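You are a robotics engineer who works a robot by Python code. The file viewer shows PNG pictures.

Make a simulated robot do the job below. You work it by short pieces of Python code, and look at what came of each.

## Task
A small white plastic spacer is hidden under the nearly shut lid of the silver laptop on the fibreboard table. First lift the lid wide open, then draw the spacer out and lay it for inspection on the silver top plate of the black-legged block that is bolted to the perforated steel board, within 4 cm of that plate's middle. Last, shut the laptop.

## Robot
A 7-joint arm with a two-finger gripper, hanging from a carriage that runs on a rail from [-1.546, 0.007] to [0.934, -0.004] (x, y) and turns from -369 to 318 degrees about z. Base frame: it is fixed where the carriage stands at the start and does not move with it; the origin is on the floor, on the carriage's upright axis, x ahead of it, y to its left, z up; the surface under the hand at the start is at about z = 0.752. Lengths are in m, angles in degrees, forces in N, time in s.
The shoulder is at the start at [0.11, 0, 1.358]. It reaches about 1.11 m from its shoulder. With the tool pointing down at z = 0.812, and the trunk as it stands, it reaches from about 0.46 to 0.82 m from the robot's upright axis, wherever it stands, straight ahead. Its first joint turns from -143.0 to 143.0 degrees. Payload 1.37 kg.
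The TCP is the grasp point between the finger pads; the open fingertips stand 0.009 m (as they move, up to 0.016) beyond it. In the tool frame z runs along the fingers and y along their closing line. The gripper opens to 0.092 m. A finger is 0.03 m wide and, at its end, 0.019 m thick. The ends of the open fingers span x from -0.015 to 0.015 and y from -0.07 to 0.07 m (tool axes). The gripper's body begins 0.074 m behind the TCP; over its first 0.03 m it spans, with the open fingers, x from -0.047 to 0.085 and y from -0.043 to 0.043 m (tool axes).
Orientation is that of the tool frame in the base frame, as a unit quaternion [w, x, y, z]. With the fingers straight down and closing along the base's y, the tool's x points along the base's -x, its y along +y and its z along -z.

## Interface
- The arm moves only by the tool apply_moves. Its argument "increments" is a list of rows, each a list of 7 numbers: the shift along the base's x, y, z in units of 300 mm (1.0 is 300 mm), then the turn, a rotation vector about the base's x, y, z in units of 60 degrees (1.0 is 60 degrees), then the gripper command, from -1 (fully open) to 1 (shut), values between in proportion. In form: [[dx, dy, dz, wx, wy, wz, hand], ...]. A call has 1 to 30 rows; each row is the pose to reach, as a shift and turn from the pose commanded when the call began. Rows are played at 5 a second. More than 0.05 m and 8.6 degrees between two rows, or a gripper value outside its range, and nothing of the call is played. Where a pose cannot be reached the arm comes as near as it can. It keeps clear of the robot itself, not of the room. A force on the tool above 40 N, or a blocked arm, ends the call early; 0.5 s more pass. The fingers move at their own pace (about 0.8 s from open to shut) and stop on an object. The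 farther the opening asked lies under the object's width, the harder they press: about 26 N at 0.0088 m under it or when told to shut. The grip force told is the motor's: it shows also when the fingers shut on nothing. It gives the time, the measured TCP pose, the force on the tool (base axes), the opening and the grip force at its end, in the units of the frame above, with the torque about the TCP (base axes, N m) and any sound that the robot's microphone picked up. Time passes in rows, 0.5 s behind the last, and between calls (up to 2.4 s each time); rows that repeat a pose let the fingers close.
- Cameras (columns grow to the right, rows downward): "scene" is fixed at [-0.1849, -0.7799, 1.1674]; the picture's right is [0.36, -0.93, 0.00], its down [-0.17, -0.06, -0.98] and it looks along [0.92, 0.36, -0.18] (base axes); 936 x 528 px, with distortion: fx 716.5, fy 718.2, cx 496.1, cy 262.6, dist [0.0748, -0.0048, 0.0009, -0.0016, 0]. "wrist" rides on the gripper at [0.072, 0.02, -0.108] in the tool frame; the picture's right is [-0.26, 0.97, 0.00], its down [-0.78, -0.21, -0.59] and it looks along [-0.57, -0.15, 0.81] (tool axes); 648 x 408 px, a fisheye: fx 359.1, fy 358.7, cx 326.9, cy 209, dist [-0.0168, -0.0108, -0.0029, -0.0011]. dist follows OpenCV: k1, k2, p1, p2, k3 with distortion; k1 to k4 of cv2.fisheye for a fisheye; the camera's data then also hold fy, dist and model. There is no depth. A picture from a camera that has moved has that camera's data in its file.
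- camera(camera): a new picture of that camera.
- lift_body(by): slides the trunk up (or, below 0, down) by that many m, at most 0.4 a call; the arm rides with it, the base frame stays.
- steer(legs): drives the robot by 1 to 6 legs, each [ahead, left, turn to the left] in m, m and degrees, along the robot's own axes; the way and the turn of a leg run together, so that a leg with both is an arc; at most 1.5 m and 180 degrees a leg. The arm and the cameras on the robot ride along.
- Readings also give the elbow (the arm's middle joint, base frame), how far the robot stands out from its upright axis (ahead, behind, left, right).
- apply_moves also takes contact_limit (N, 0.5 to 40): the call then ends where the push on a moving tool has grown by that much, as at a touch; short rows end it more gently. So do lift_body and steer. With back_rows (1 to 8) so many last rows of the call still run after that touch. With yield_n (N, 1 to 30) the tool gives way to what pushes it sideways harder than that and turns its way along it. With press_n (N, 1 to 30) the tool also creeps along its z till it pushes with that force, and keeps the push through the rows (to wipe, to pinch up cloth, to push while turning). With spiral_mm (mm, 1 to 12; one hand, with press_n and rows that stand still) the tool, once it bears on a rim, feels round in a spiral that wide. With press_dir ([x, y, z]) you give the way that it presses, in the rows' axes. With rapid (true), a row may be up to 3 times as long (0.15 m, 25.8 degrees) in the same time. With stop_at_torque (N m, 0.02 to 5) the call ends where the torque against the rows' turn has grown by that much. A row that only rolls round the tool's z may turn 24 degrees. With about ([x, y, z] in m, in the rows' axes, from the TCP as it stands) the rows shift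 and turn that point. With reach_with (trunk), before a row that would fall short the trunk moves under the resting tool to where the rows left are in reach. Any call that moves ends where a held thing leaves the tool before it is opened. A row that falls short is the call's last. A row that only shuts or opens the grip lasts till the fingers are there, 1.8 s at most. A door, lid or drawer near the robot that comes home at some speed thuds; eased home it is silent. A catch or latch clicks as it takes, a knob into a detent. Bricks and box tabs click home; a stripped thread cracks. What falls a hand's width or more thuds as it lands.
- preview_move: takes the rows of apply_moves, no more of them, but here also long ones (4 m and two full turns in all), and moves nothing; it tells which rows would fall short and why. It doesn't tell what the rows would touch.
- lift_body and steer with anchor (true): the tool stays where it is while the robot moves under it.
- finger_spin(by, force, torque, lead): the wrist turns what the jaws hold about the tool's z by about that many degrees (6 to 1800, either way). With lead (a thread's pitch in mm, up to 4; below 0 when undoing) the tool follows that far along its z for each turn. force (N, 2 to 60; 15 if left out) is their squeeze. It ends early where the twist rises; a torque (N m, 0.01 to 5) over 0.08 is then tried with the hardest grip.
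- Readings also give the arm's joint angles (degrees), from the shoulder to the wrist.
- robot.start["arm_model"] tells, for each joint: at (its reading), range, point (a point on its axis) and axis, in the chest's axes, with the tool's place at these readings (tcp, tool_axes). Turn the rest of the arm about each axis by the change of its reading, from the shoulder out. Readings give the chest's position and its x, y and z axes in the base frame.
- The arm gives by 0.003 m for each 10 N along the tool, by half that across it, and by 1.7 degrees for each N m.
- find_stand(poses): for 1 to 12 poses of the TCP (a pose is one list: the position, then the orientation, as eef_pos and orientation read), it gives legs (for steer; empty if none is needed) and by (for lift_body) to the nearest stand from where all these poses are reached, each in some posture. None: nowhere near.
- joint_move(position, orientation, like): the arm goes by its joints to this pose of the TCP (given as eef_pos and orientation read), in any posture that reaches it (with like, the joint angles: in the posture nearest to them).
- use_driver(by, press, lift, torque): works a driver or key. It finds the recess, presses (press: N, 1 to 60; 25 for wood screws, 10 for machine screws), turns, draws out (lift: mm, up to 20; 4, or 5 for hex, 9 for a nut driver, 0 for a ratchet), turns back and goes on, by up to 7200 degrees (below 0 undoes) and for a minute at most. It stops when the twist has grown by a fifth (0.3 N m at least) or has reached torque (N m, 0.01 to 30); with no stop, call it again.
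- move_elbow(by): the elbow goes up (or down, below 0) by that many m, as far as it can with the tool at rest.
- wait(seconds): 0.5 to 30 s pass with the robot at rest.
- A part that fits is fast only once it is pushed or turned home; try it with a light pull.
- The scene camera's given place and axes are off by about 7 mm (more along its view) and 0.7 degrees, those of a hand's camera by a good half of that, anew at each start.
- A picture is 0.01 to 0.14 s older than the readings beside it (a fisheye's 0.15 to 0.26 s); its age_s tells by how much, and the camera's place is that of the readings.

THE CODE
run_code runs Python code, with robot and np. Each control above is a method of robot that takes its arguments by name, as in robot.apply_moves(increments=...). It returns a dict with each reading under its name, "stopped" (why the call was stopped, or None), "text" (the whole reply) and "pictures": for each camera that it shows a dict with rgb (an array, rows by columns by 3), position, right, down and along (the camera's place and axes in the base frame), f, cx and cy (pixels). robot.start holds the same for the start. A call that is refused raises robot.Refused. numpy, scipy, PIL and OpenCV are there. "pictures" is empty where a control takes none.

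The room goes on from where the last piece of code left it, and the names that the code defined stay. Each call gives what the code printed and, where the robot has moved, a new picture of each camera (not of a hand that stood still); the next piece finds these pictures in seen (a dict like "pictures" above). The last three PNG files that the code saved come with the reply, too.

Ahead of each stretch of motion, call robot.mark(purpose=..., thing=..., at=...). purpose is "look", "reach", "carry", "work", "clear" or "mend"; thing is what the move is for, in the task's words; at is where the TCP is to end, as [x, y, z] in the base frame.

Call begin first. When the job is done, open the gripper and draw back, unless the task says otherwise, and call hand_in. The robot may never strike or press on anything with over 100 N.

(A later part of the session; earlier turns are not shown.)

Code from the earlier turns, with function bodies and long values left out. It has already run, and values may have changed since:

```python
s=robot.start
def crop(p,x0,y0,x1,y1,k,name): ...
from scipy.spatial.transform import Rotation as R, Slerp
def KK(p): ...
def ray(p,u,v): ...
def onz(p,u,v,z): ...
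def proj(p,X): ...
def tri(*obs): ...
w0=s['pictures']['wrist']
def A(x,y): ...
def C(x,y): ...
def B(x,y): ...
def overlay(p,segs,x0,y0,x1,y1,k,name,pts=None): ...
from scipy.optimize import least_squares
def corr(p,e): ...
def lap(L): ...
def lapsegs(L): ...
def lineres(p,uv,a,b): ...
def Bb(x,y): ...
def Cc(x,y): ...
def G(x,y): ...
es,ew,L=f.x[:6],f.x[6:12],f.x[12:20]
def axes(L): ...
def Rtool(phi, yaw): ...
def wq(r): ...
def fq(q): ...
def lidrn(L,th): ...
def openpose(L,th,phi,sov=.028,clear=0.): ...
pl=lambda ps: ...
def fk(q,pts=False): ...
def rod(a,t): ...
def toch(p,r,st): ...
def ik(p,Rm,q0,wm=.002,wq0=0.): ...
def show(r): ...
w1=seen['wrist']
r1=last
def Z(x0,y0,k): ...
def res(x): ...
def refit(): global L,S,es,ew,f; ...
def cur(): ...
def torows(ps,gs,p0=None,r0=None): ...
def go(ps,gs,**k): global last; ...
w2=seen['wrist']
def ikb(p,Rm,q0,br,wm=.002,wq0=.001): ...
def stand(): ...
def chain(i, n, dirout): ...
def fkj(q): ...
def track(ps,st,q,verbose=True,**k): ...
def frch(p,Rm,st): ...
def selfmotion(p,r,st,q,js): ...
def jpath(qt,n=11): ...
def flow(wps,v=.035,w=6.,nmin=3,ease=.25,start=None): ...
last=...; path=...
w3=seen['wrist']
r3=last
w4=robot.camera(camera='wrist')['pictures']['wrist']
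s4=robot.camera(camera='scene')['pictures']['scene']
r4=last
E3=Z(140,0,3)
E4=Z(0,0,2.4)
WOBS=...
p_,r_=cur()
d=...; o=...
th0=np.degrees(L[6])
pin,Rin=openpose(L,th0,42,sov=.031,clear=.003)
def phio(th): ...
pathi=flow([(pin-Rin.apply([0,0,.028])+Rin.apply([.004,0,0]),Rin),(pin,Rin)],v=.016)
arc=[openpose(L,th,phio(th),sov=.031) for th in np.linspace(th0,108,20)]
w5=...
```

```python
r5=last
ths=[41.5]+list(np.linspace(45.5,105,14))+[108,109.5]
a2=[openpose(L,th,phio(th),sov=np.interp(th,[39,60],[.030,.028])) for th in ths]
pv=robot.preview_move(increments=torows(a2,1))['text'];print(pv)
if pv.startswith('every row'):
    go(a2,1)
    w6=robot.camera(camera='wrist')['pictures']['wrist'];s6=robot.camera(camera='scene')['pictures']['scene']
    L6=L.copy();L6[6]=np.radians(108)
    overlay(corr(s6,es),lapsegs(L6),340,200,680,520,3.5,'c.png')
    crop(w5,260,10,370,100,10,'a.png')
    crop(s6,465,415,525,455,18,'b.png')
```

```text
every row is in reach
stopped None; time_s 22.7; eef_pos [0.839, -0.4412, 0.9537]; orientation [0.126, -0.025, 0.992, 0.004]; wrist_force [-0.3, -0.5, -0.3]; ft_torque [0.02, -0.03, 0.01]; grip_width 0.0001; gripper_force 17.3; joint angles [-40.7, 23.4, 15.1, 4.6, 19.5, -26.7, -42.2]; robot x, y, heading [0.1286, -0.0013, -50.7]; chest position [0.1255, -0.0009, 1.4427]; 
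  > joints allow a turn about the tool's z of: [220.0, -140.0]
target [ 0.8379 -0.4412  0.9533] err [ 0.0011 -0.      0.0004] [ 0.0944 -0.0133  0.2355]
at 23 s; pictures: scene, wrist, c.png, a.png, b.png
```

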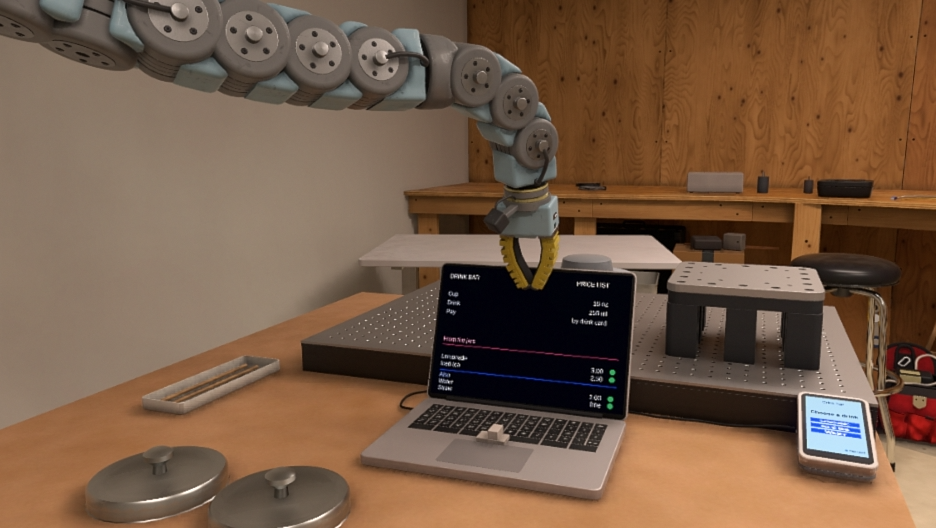

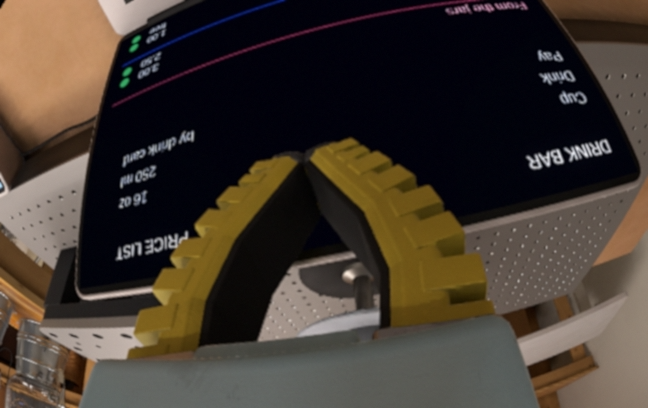

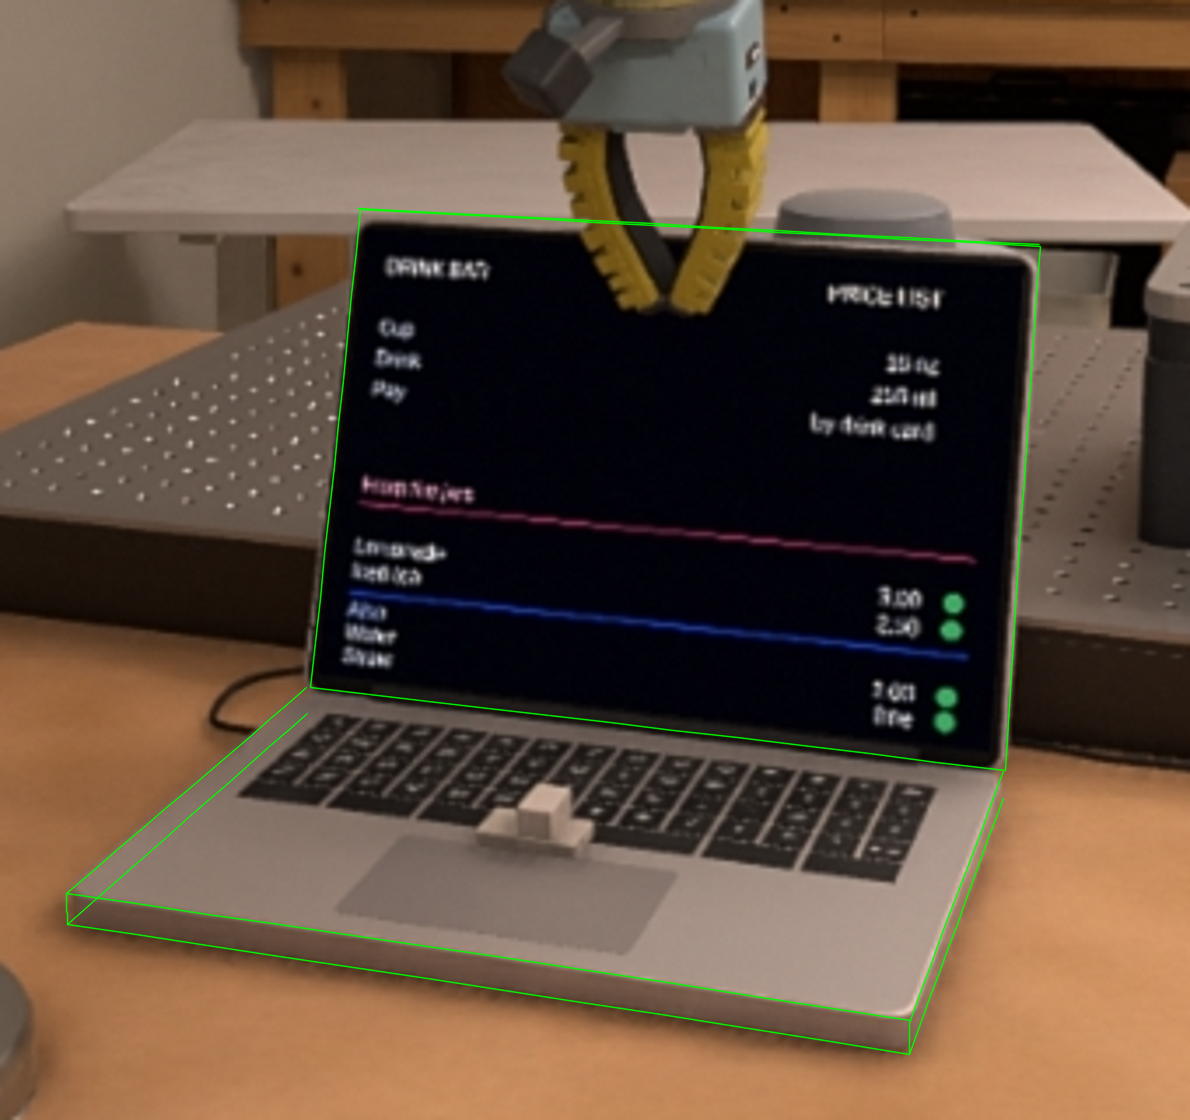

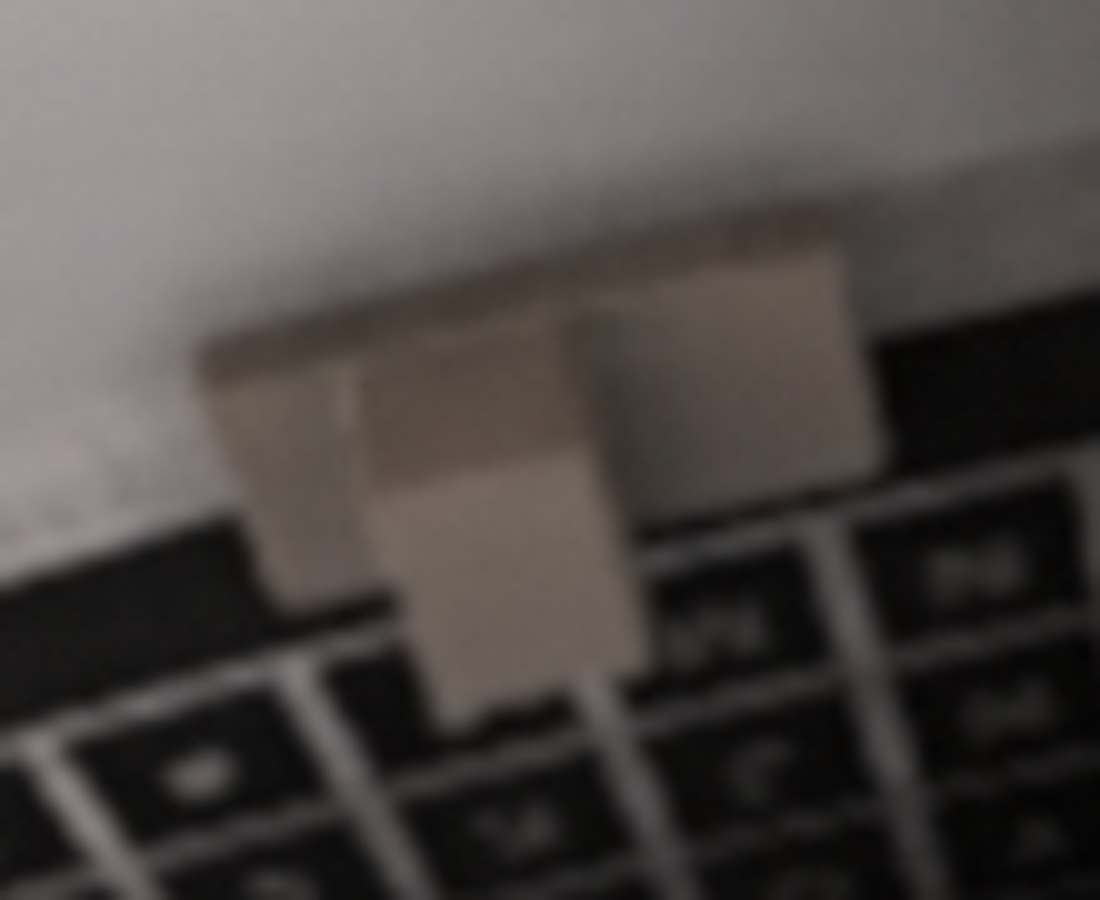

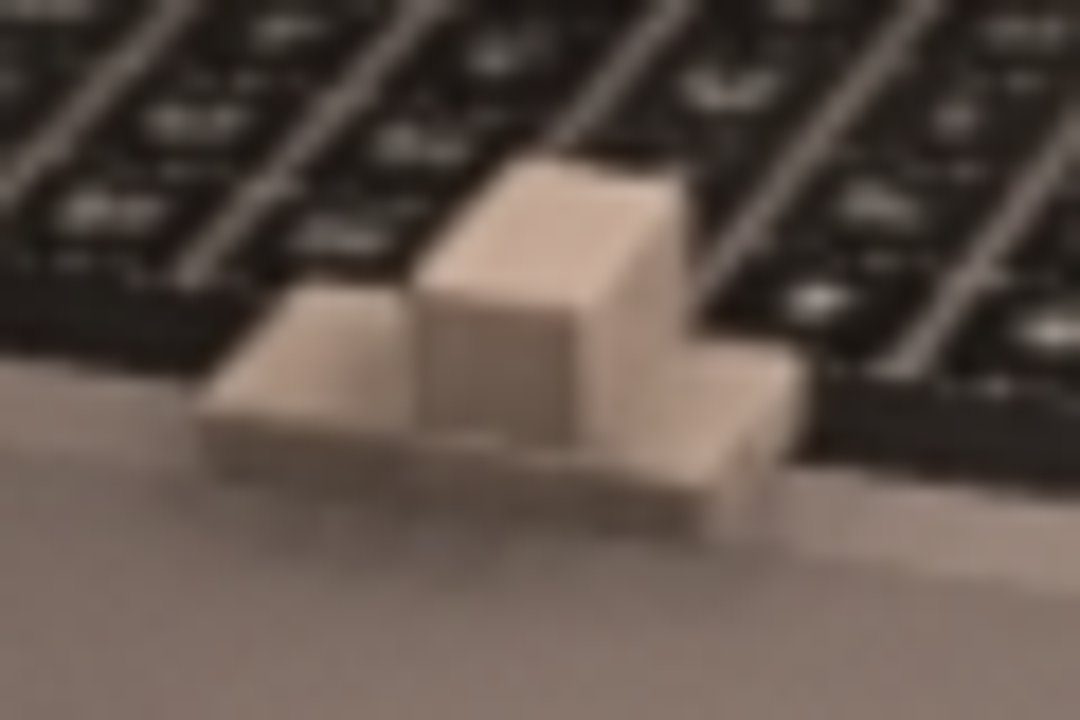

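```python
Wz=Z(260,10,10);Sz=Z(465,415,18)
def spm(x):
    cx,cy,z0,yaw,a,b,h,ra,rb,rh=x
    Rz=R.from_euler('z',yaw);P={}
    for fn,fs in(('F',-1),('B',1)):
        for sn,ss in(('L',1),('R',-1)):
            P['b'+fn+sn]=[fs*a/2,ss*b/2,0];P['t'+fn+sn]=[fs*a/2,ss*b/2,h];P['r'+fn+sn]=[fs*ra/2,ss*rb/2,rh];P['q'+fn+sn]=[fs*ra/2,ss*rb/2,h]
    return {k:Rz.apply(v)+[cx,cy,z0] for k,v in P.items()}
def spsegs(x):
    P=spm(x);o=[]
    for l in 'btr':
        o+=[(P[l+a],P[l+b]) for a,b in(('FL','FR'),('FR','BR'),('BR','BL'),('BL','FL'))]
    return o
ow={'bFR':Wz(192,347),'bFL':Wz(832,195),'tFR':Wz(203,392),'tFL':Wz(840,245),'tBL':Wz(890,468),'tBR':Wz(277,620),'rFR':Wz(365,497),'rFL':Wz(592,443),'rBL':Wz(655,675),'rBR':Wz(440,735)}
os_={'tFL':Sz(195,413),'bFL':Sz(200,472),'tFR':Sz(705,487),'bFR':Sz(703,542),'tBR':Sz(810,348),'tBL':Sz(298,283),'rFL':Sz(412,290),'rFR':Sz(585,312),'rBR':Sz(688,177),'rBL':Sz(518,155)}
SPO=[(w5,ow)]
def fsp():
    def rs(x):
        P=spm(x[:10]);r=[]
        for w,o in SPO:
            for k,uv in o.items(): r+=list(proj(corr(w,ew),P[k])[0]-uv)
        for k,uv in os_.items(): r+=list((proj(corr(s6,es),P[k])[0]+x[10:12]-uv)/.7)
        return np.r_[r,(x[2]-L[5])/.0007,x[10:12]/1.]
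    g=least_squares(rs,[.67,-.445,.764,.046,.025,.04,.004,.024,.014,.016,0,0],x_scale=[.01]*10+[1,1]);print(g.x,np.degrees(g.x[3]),g.cost);return g.x[:10]
SP=fsp()
crop(w1,100,100,540,380,3.4,'a.png');crop(w2,100,100,540,380,3.4,'b.png')
crop(s6,490,220,570,300,12,'c.png')
```

```text
[ 0.673  -0.4471  0.7642 -0.0121  0.0236  0.0403  0.0047  0.0249  0.0138  0.0167 -2.1212  0.1551] -0.6952083844120023 85.12750365822589
at 23 s; pictures: a.png, b.png, c.png
```

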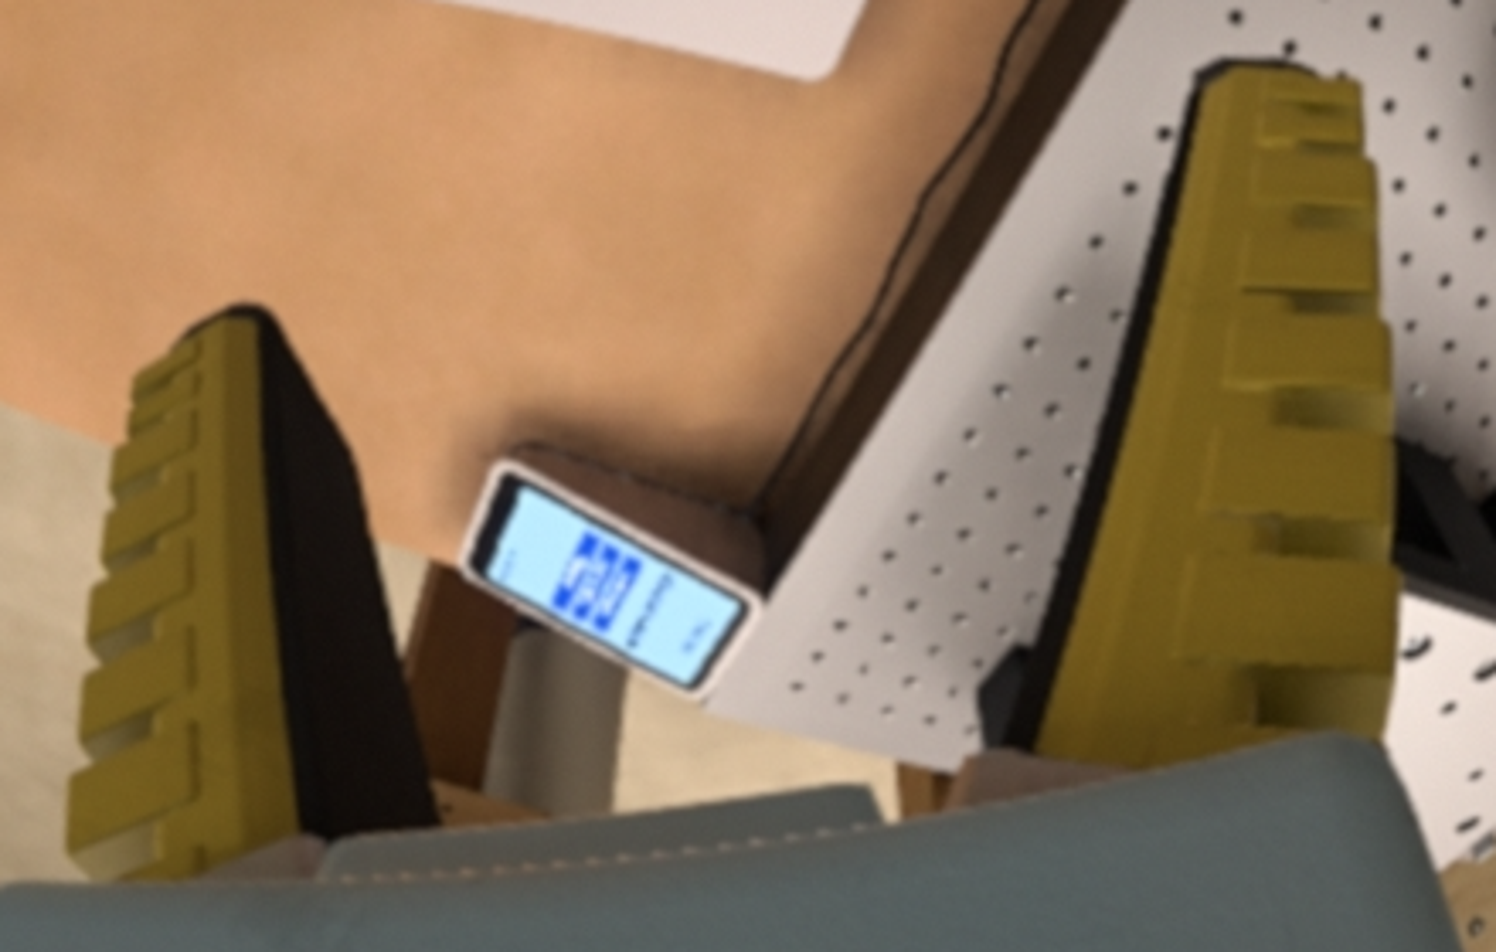

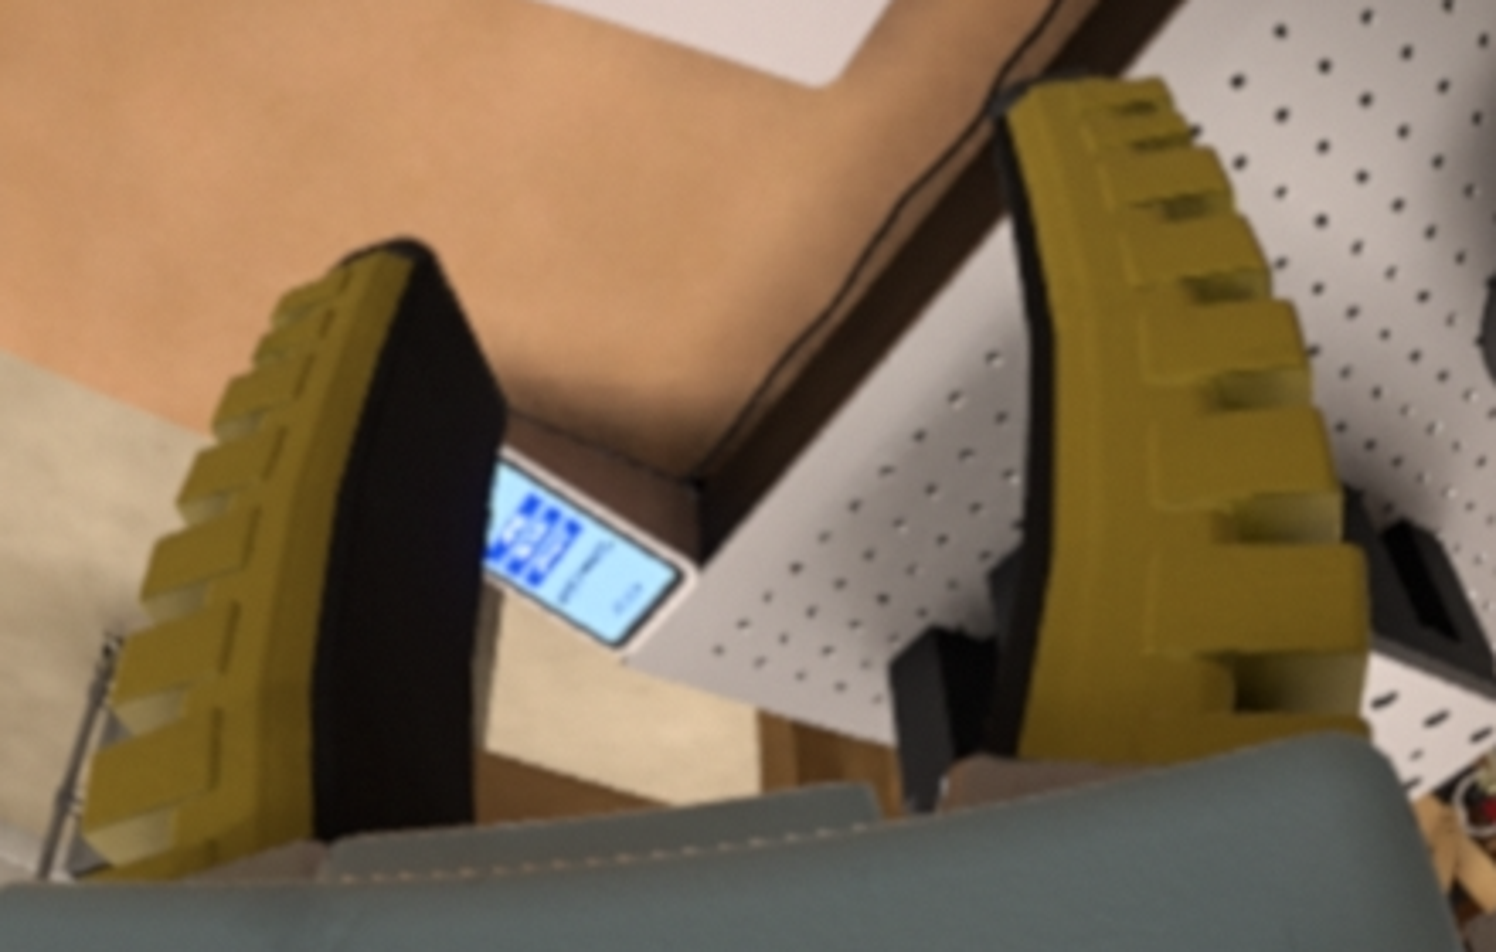

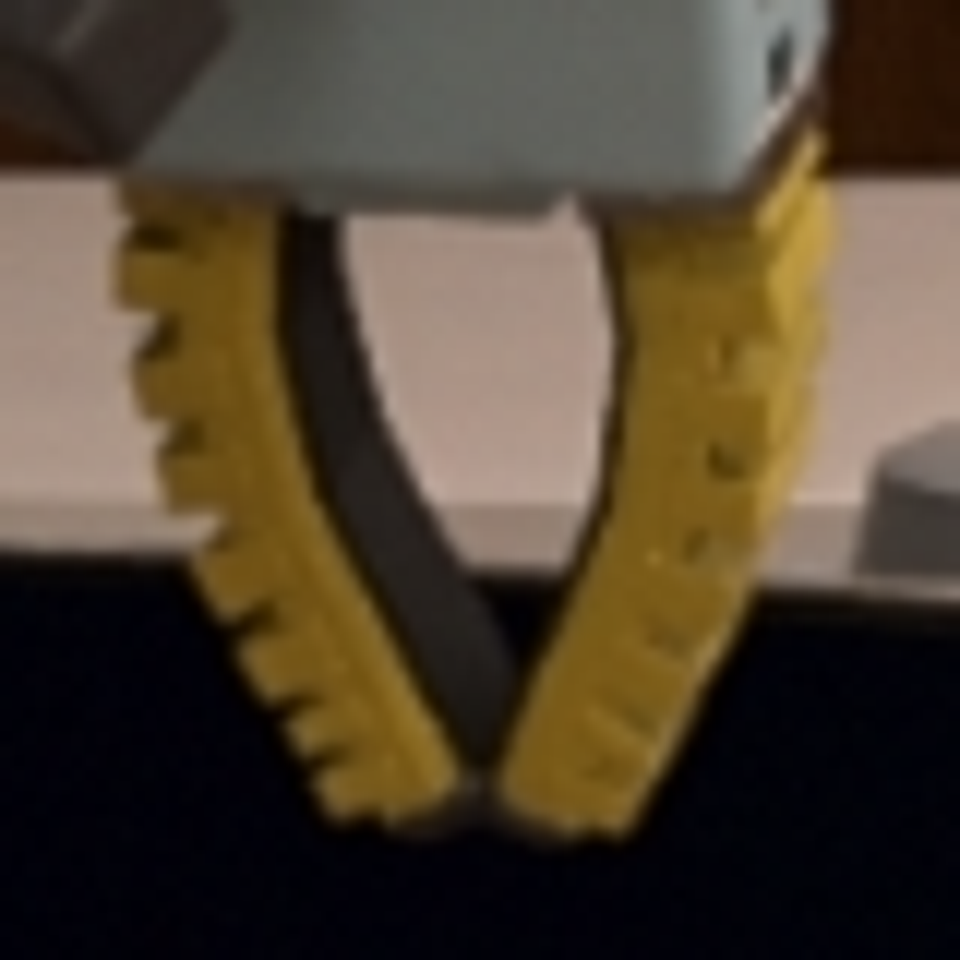

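```python
r6=last
Fz=Z(100,100,3.4)
def intool(w,rd,uv,x=.015):
    p_,r_=np.array(rd['eef_pos']),fq(rd['orientation']);o,d=ray(corr(w,ew),*uv);o=r_.inv().apply(o-p_);d=r_.inv().apply(d);return o+d*(x-o[0])/d[0]
for uv in[(268,322),(1195,80),(422,255),(993,115)]: print(intool(w1,r1,Fz(*uv)))
for w,rd in((w0,s),(w1,r1),(w3,r3),(w4,r4),(w5,r5),(w6,r6)): print(fq(rd['orientation']).inv().apply(w['position']-np.array(rd['eef_pos'])),intool(w,rd,E3(497,467)))
def spm(x):
    cx,cy,z0,yaw,a,b,h,off,rb,rh=x
    Rz=R.from_euler('z',yaw);P={}
    for fn,fs in(('F',-1),('B',1)):
        for sn,ss in(('L',1),('R',-1)):
            P['b'+fn+sn]=[fs*a/2,off+ss*b/2,0];P['t'+fn+sn]=[fs*a/2,off+ss*b/2,h];P['r'+fn+sn]=[fs*a/2,ss*rb/2,rh];P['q'+fn+sn]=[fs*a/2,ss*rb/2,h]
    return {k:Rz.apply(v)+[cx,cy,z0] for k,v in P.items()}
SP=fsp()
Rg=Rtool(90,SP[3])
pab=np.array([SP[0]-.002,SP[1]+.002,.825])
path=flow([(np.array([.74,-.445,.915]),Rtool(84,.02)),(pab,Rg)],v=.028)
gs=list(np.interp(np.arange(len(path)),[1,6],[1,.13]))
print(np.array([p for p,_ in path]));print(robot.preview_move(increments=torows(path,gs))['text'])
track(path+[(pab-[0,0,.04],Rg)],stand(),last['joint angles'],wm=.0001,wq0=.002)
```

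```text
[ 0.015  -0.0582  0.0059]
[0.015  0.0511 0.0097]
[ 0.015  -0.0385  0.0119]
[0.015  0.0286 0.0114]
[ 0.0721  0.0186 -0.1081] [ 0.015  -0.0035  0.0114]
[ 0.0713  0.0175 -0.1079] [ 0.015  -0.0042  0.0101]
[ 0.072   0.0172 -0.1074] [ 0.015  -0.0049  0.0119]
[ 0.0719  0.0179 -0.1096] [ 0.015  -0.0039  0.0091]
[ 0.0708  0.0195 -0.109 ] [ 0.015  -0.0019  0.007 ]
[ 0.0716  0.0181 -0.1081] [ 0.015  -0.0036  0.0104]
[ 0.6732 -0.4495  0.7642  0.      0.0241  0.0403  0.0045  0.0042  0.0138  0.0166 -2.1212  0.1259] 0.0010323116379677133 9.302272167279282
[[ 0.8315 -0.4415  0.9525]
 [ 0.8146 -0.4421  0.9488]
 [ 0.7899 -0.4431  0.9409]
 [ 0.7672 -0.444   0.9309]
 [ 0.7468 -0.4447  0.9194]
 [ 0.7285 -0.4454  0.9063]
 [ 0.7116 -0.4461  0.8897]
 [ 0.6961 -0.4466  0.87  ]
 [ 0.6823 -0.4471  0.8476]
 [ 0.6744 -0.4474  0.832 ]
 [ 0.6712 -0.4475  0.825 ]]
every row is in reach
[ 0.831 -0.441  0.952] [-43.  23.  17.   5.  21. -27. -42.] 0.70 low z 1.24
[ 0.815 -0.442  0.949] [-47.  22.  20.   5.  23. -28. -43.] 0.72 low z 1.23
[ 0.79  -0.443  0.941] [-51.  21.  23.   6.  26. -29. -43.] 0.74 low z 1.22
[ 0.767 -0.444  0.931] [-55.  20.  26.   6.  28. -29. -43.] 0.75 low z 1.22
[ 0.747 -0.445  0.919] [-57.  19.  27.   6.  31. -30. -43.] 0.76 low z 1.21
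[ 0.729 -0.445  0.906] [-59.  18.  29.   6.  32. -30. -43.] 0.80 low z 1.20
[ 0.712 -0.446  0.89 ] [-60.  17.  29.   6.  34. -29. -43.] 0.81 low z 1.19
[ 0.696 -0.447  0.87 ] [-60.  17.  29.   6.  35. -29. -43.] 0.81 low z 1.18
[ 0.682 -0.447  0.848] [-59.  16.  28.   5.  34. -29. -43.] 0.78 low z 1.16
[ 0.674 -0.447  0.832] [-58.  16.  27.   5.  34. -28. -43.] 0.76 low z 1.15
[ 0.671 -0.448  0.825] [-57.  16.  27.   5.  33. -28. -43.] 0.74 low z 1.14
[ 0.671 -0.448  0.785] [-48.  17.  21.   4.  26. -26. -43.] 0.66 low z 1.12
at 23 s; pictures: scene, wrist
```

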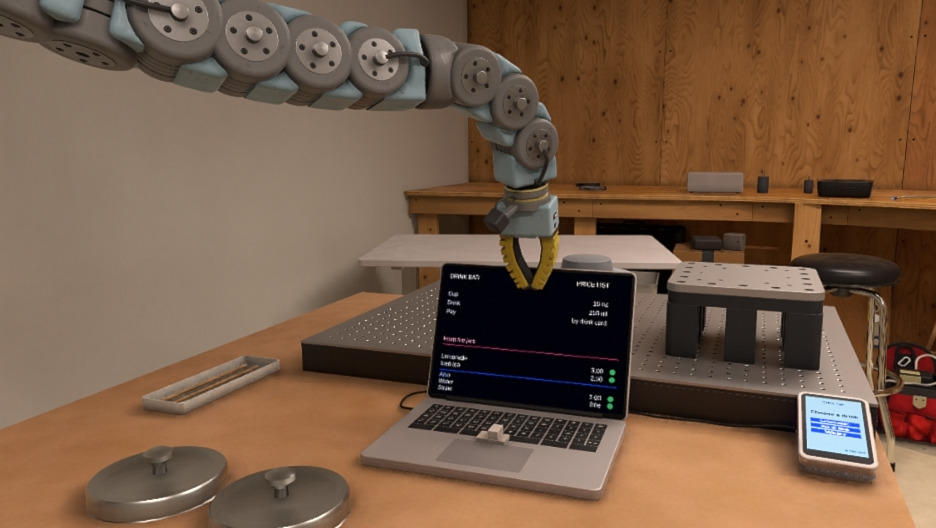

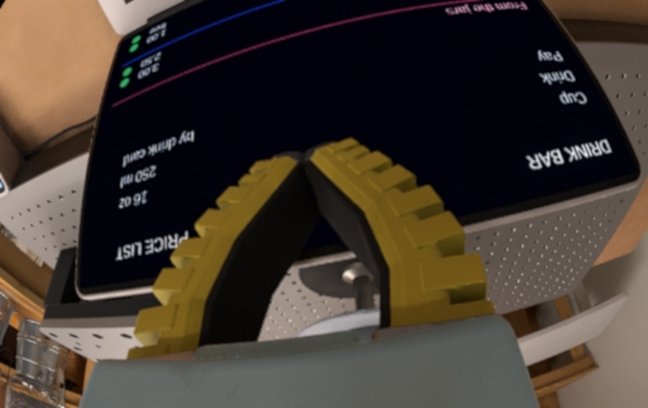

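```python
pab=np.array([.673,-.4465,.815])
path=flow([(np.array([.74,-.445,.915]),Rtool(84,.02)),(pab,Rg)],v=.028)
gs=list(np.interp(np.arange(len(path)),[1,6],[1,.13]))
pv=robot.preview_move(increments=torows(path,gs))['text'];print(pv)
robot.mark(purpose='reach',thing='white plastic spacer',at=[.673,-.4465,.786])
if pv.startswith('every row'):
    go(path,gs)
    w7=robot.camera(camera='wrist')['pictures']['wrist'];s7=robot.camera(camera='scene')['pictures']['scene'];r7=last
    overlay(corr(w7,ew),spsegs(SP),200,60,420,210,6,'a.png')
    crop(s7,450,370,550,460,11,'b.png')
```

```text
every row is in reach
stopped None; time_s 25.2; eef_pos [0.6732, -0.4451, 0.8153]; orientation [0.003, 0.0, 1.0, -0.001]; wrist_force [0.3, -0.1, 0.8]; ft_torque [-0.03, -0.03, -0.04]; grip_width 0.0406; gripper_force 2.0; joint angles [-41.9, 14.0, 19.1, 10.6, 27.4, -30.2, -35.9]; robot x, y, heading [0.1286, -0.0013, -50.7]; chest position [0.1255, -0.0009, 1.4427]; 
  > joints allow a turn about the tool's z of: [220.0, -130.0]
target [ 0.673  -0.4465  0.815 ] err [0.0002 0.0014 0.0003] [-0.1146 -0.3438 -0.001 ]
at 25 s; pictures: scene, wrist, a.png, b.png
```

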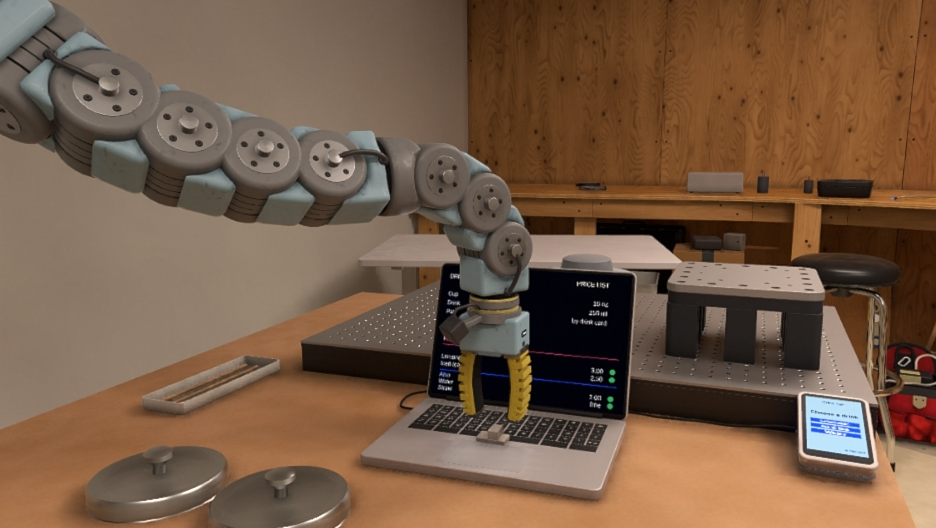

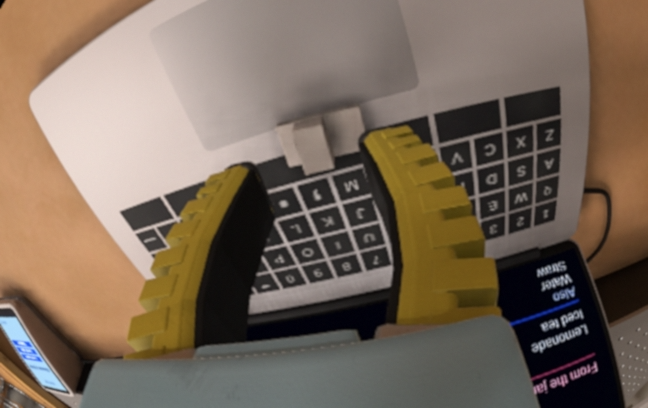

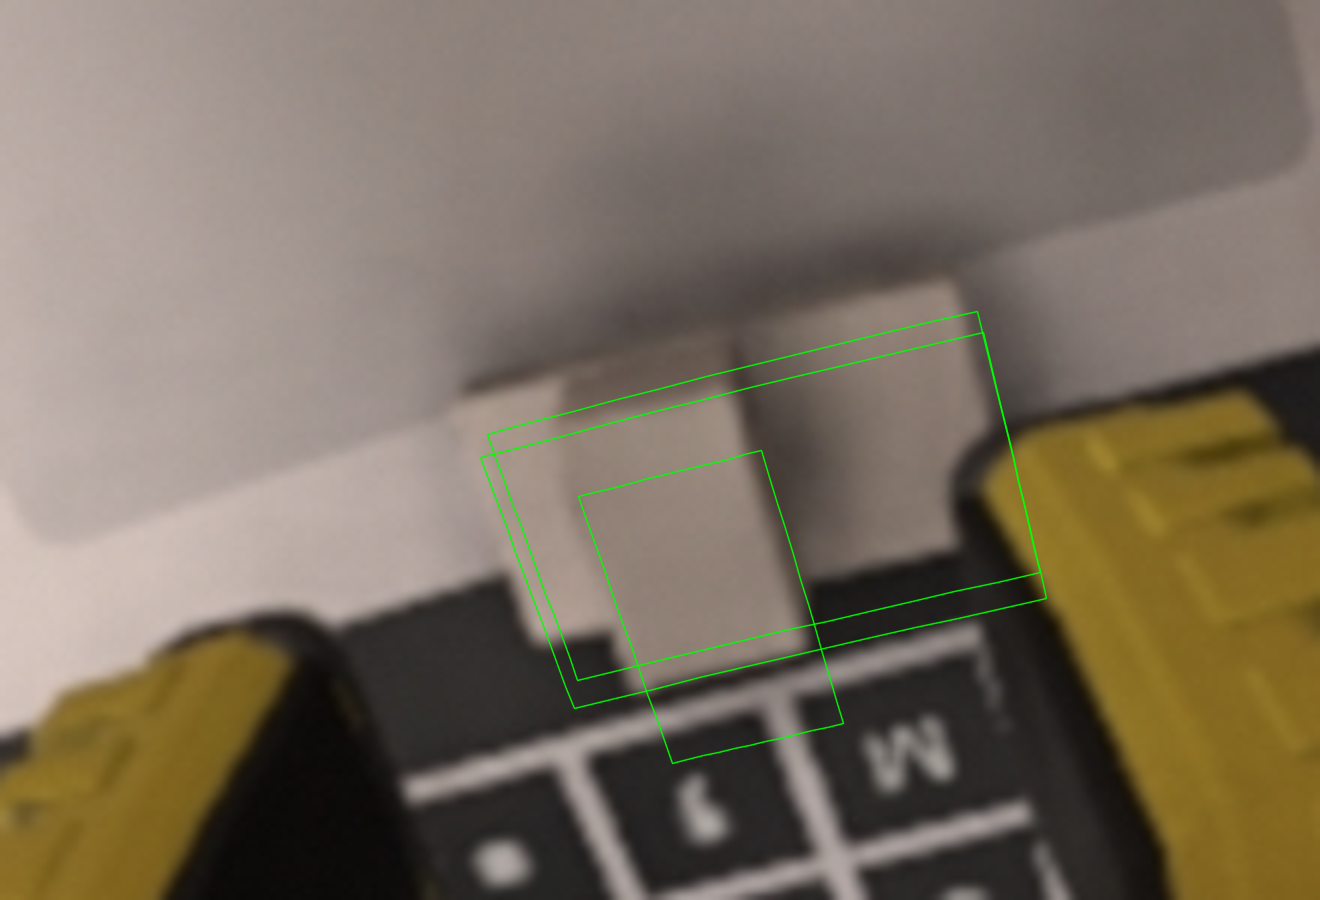

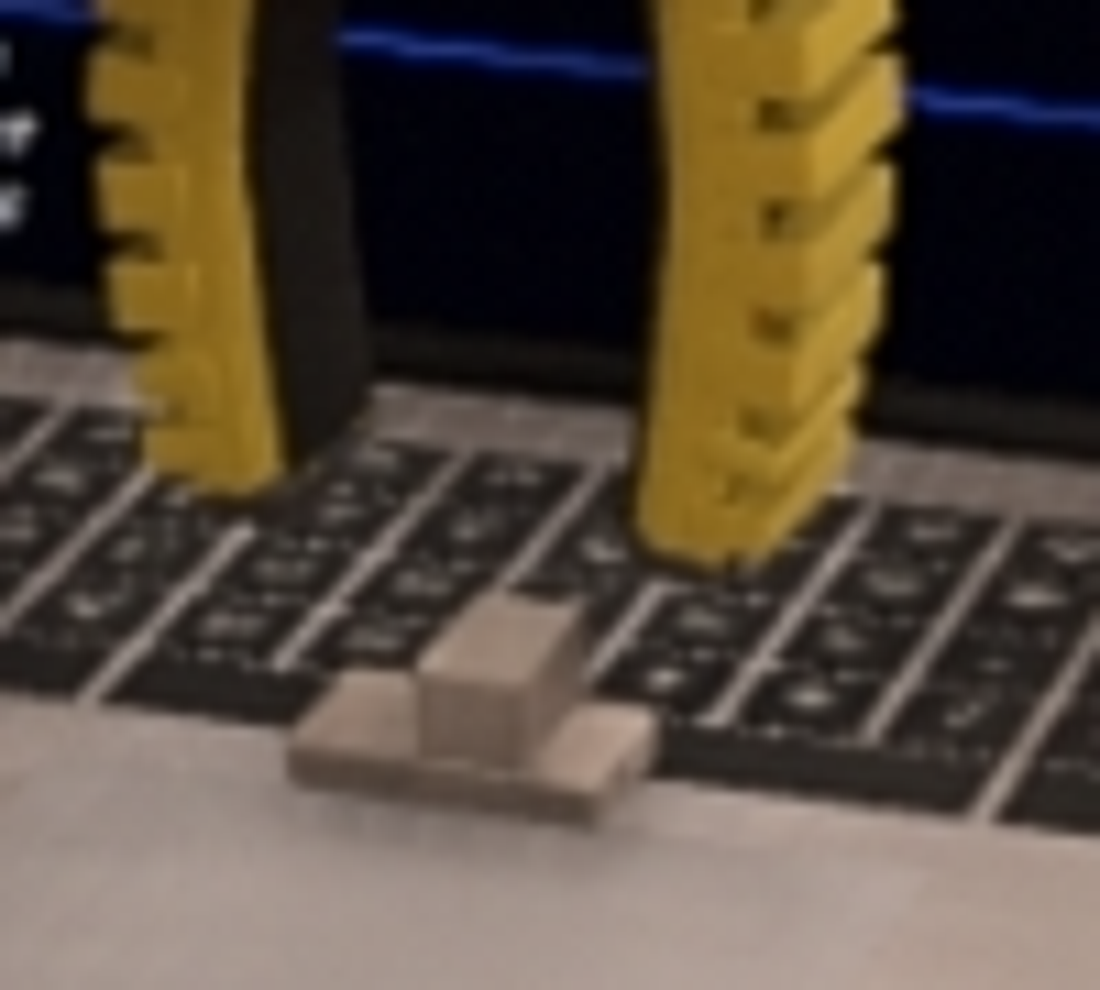

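```python
overlay(corr(w7,ew),lapsegs(L6),0,0,648,408,2.4,'a.png')
L5=L.copy();L5[6]=np.radians(37.5)
overlay(corr(w5,ew),lapsegs(L5),0,0,648,408,2.4,'b.png')
p_,r_=cur()
overlay(corr(s7,es),spsegs(SP),450,370,550,460,11,'c.png',[p_+r_.apply([dx,dy,.016]) for dx in(-.015,.015) for dy in(-.0203,.0203)])
print(r_.inv().apply(w7['position']-p_))
```

```text
[ 0.073   0.0177 -0.1072]
at 25 s; pictures: a.png, b.png, c.png
```

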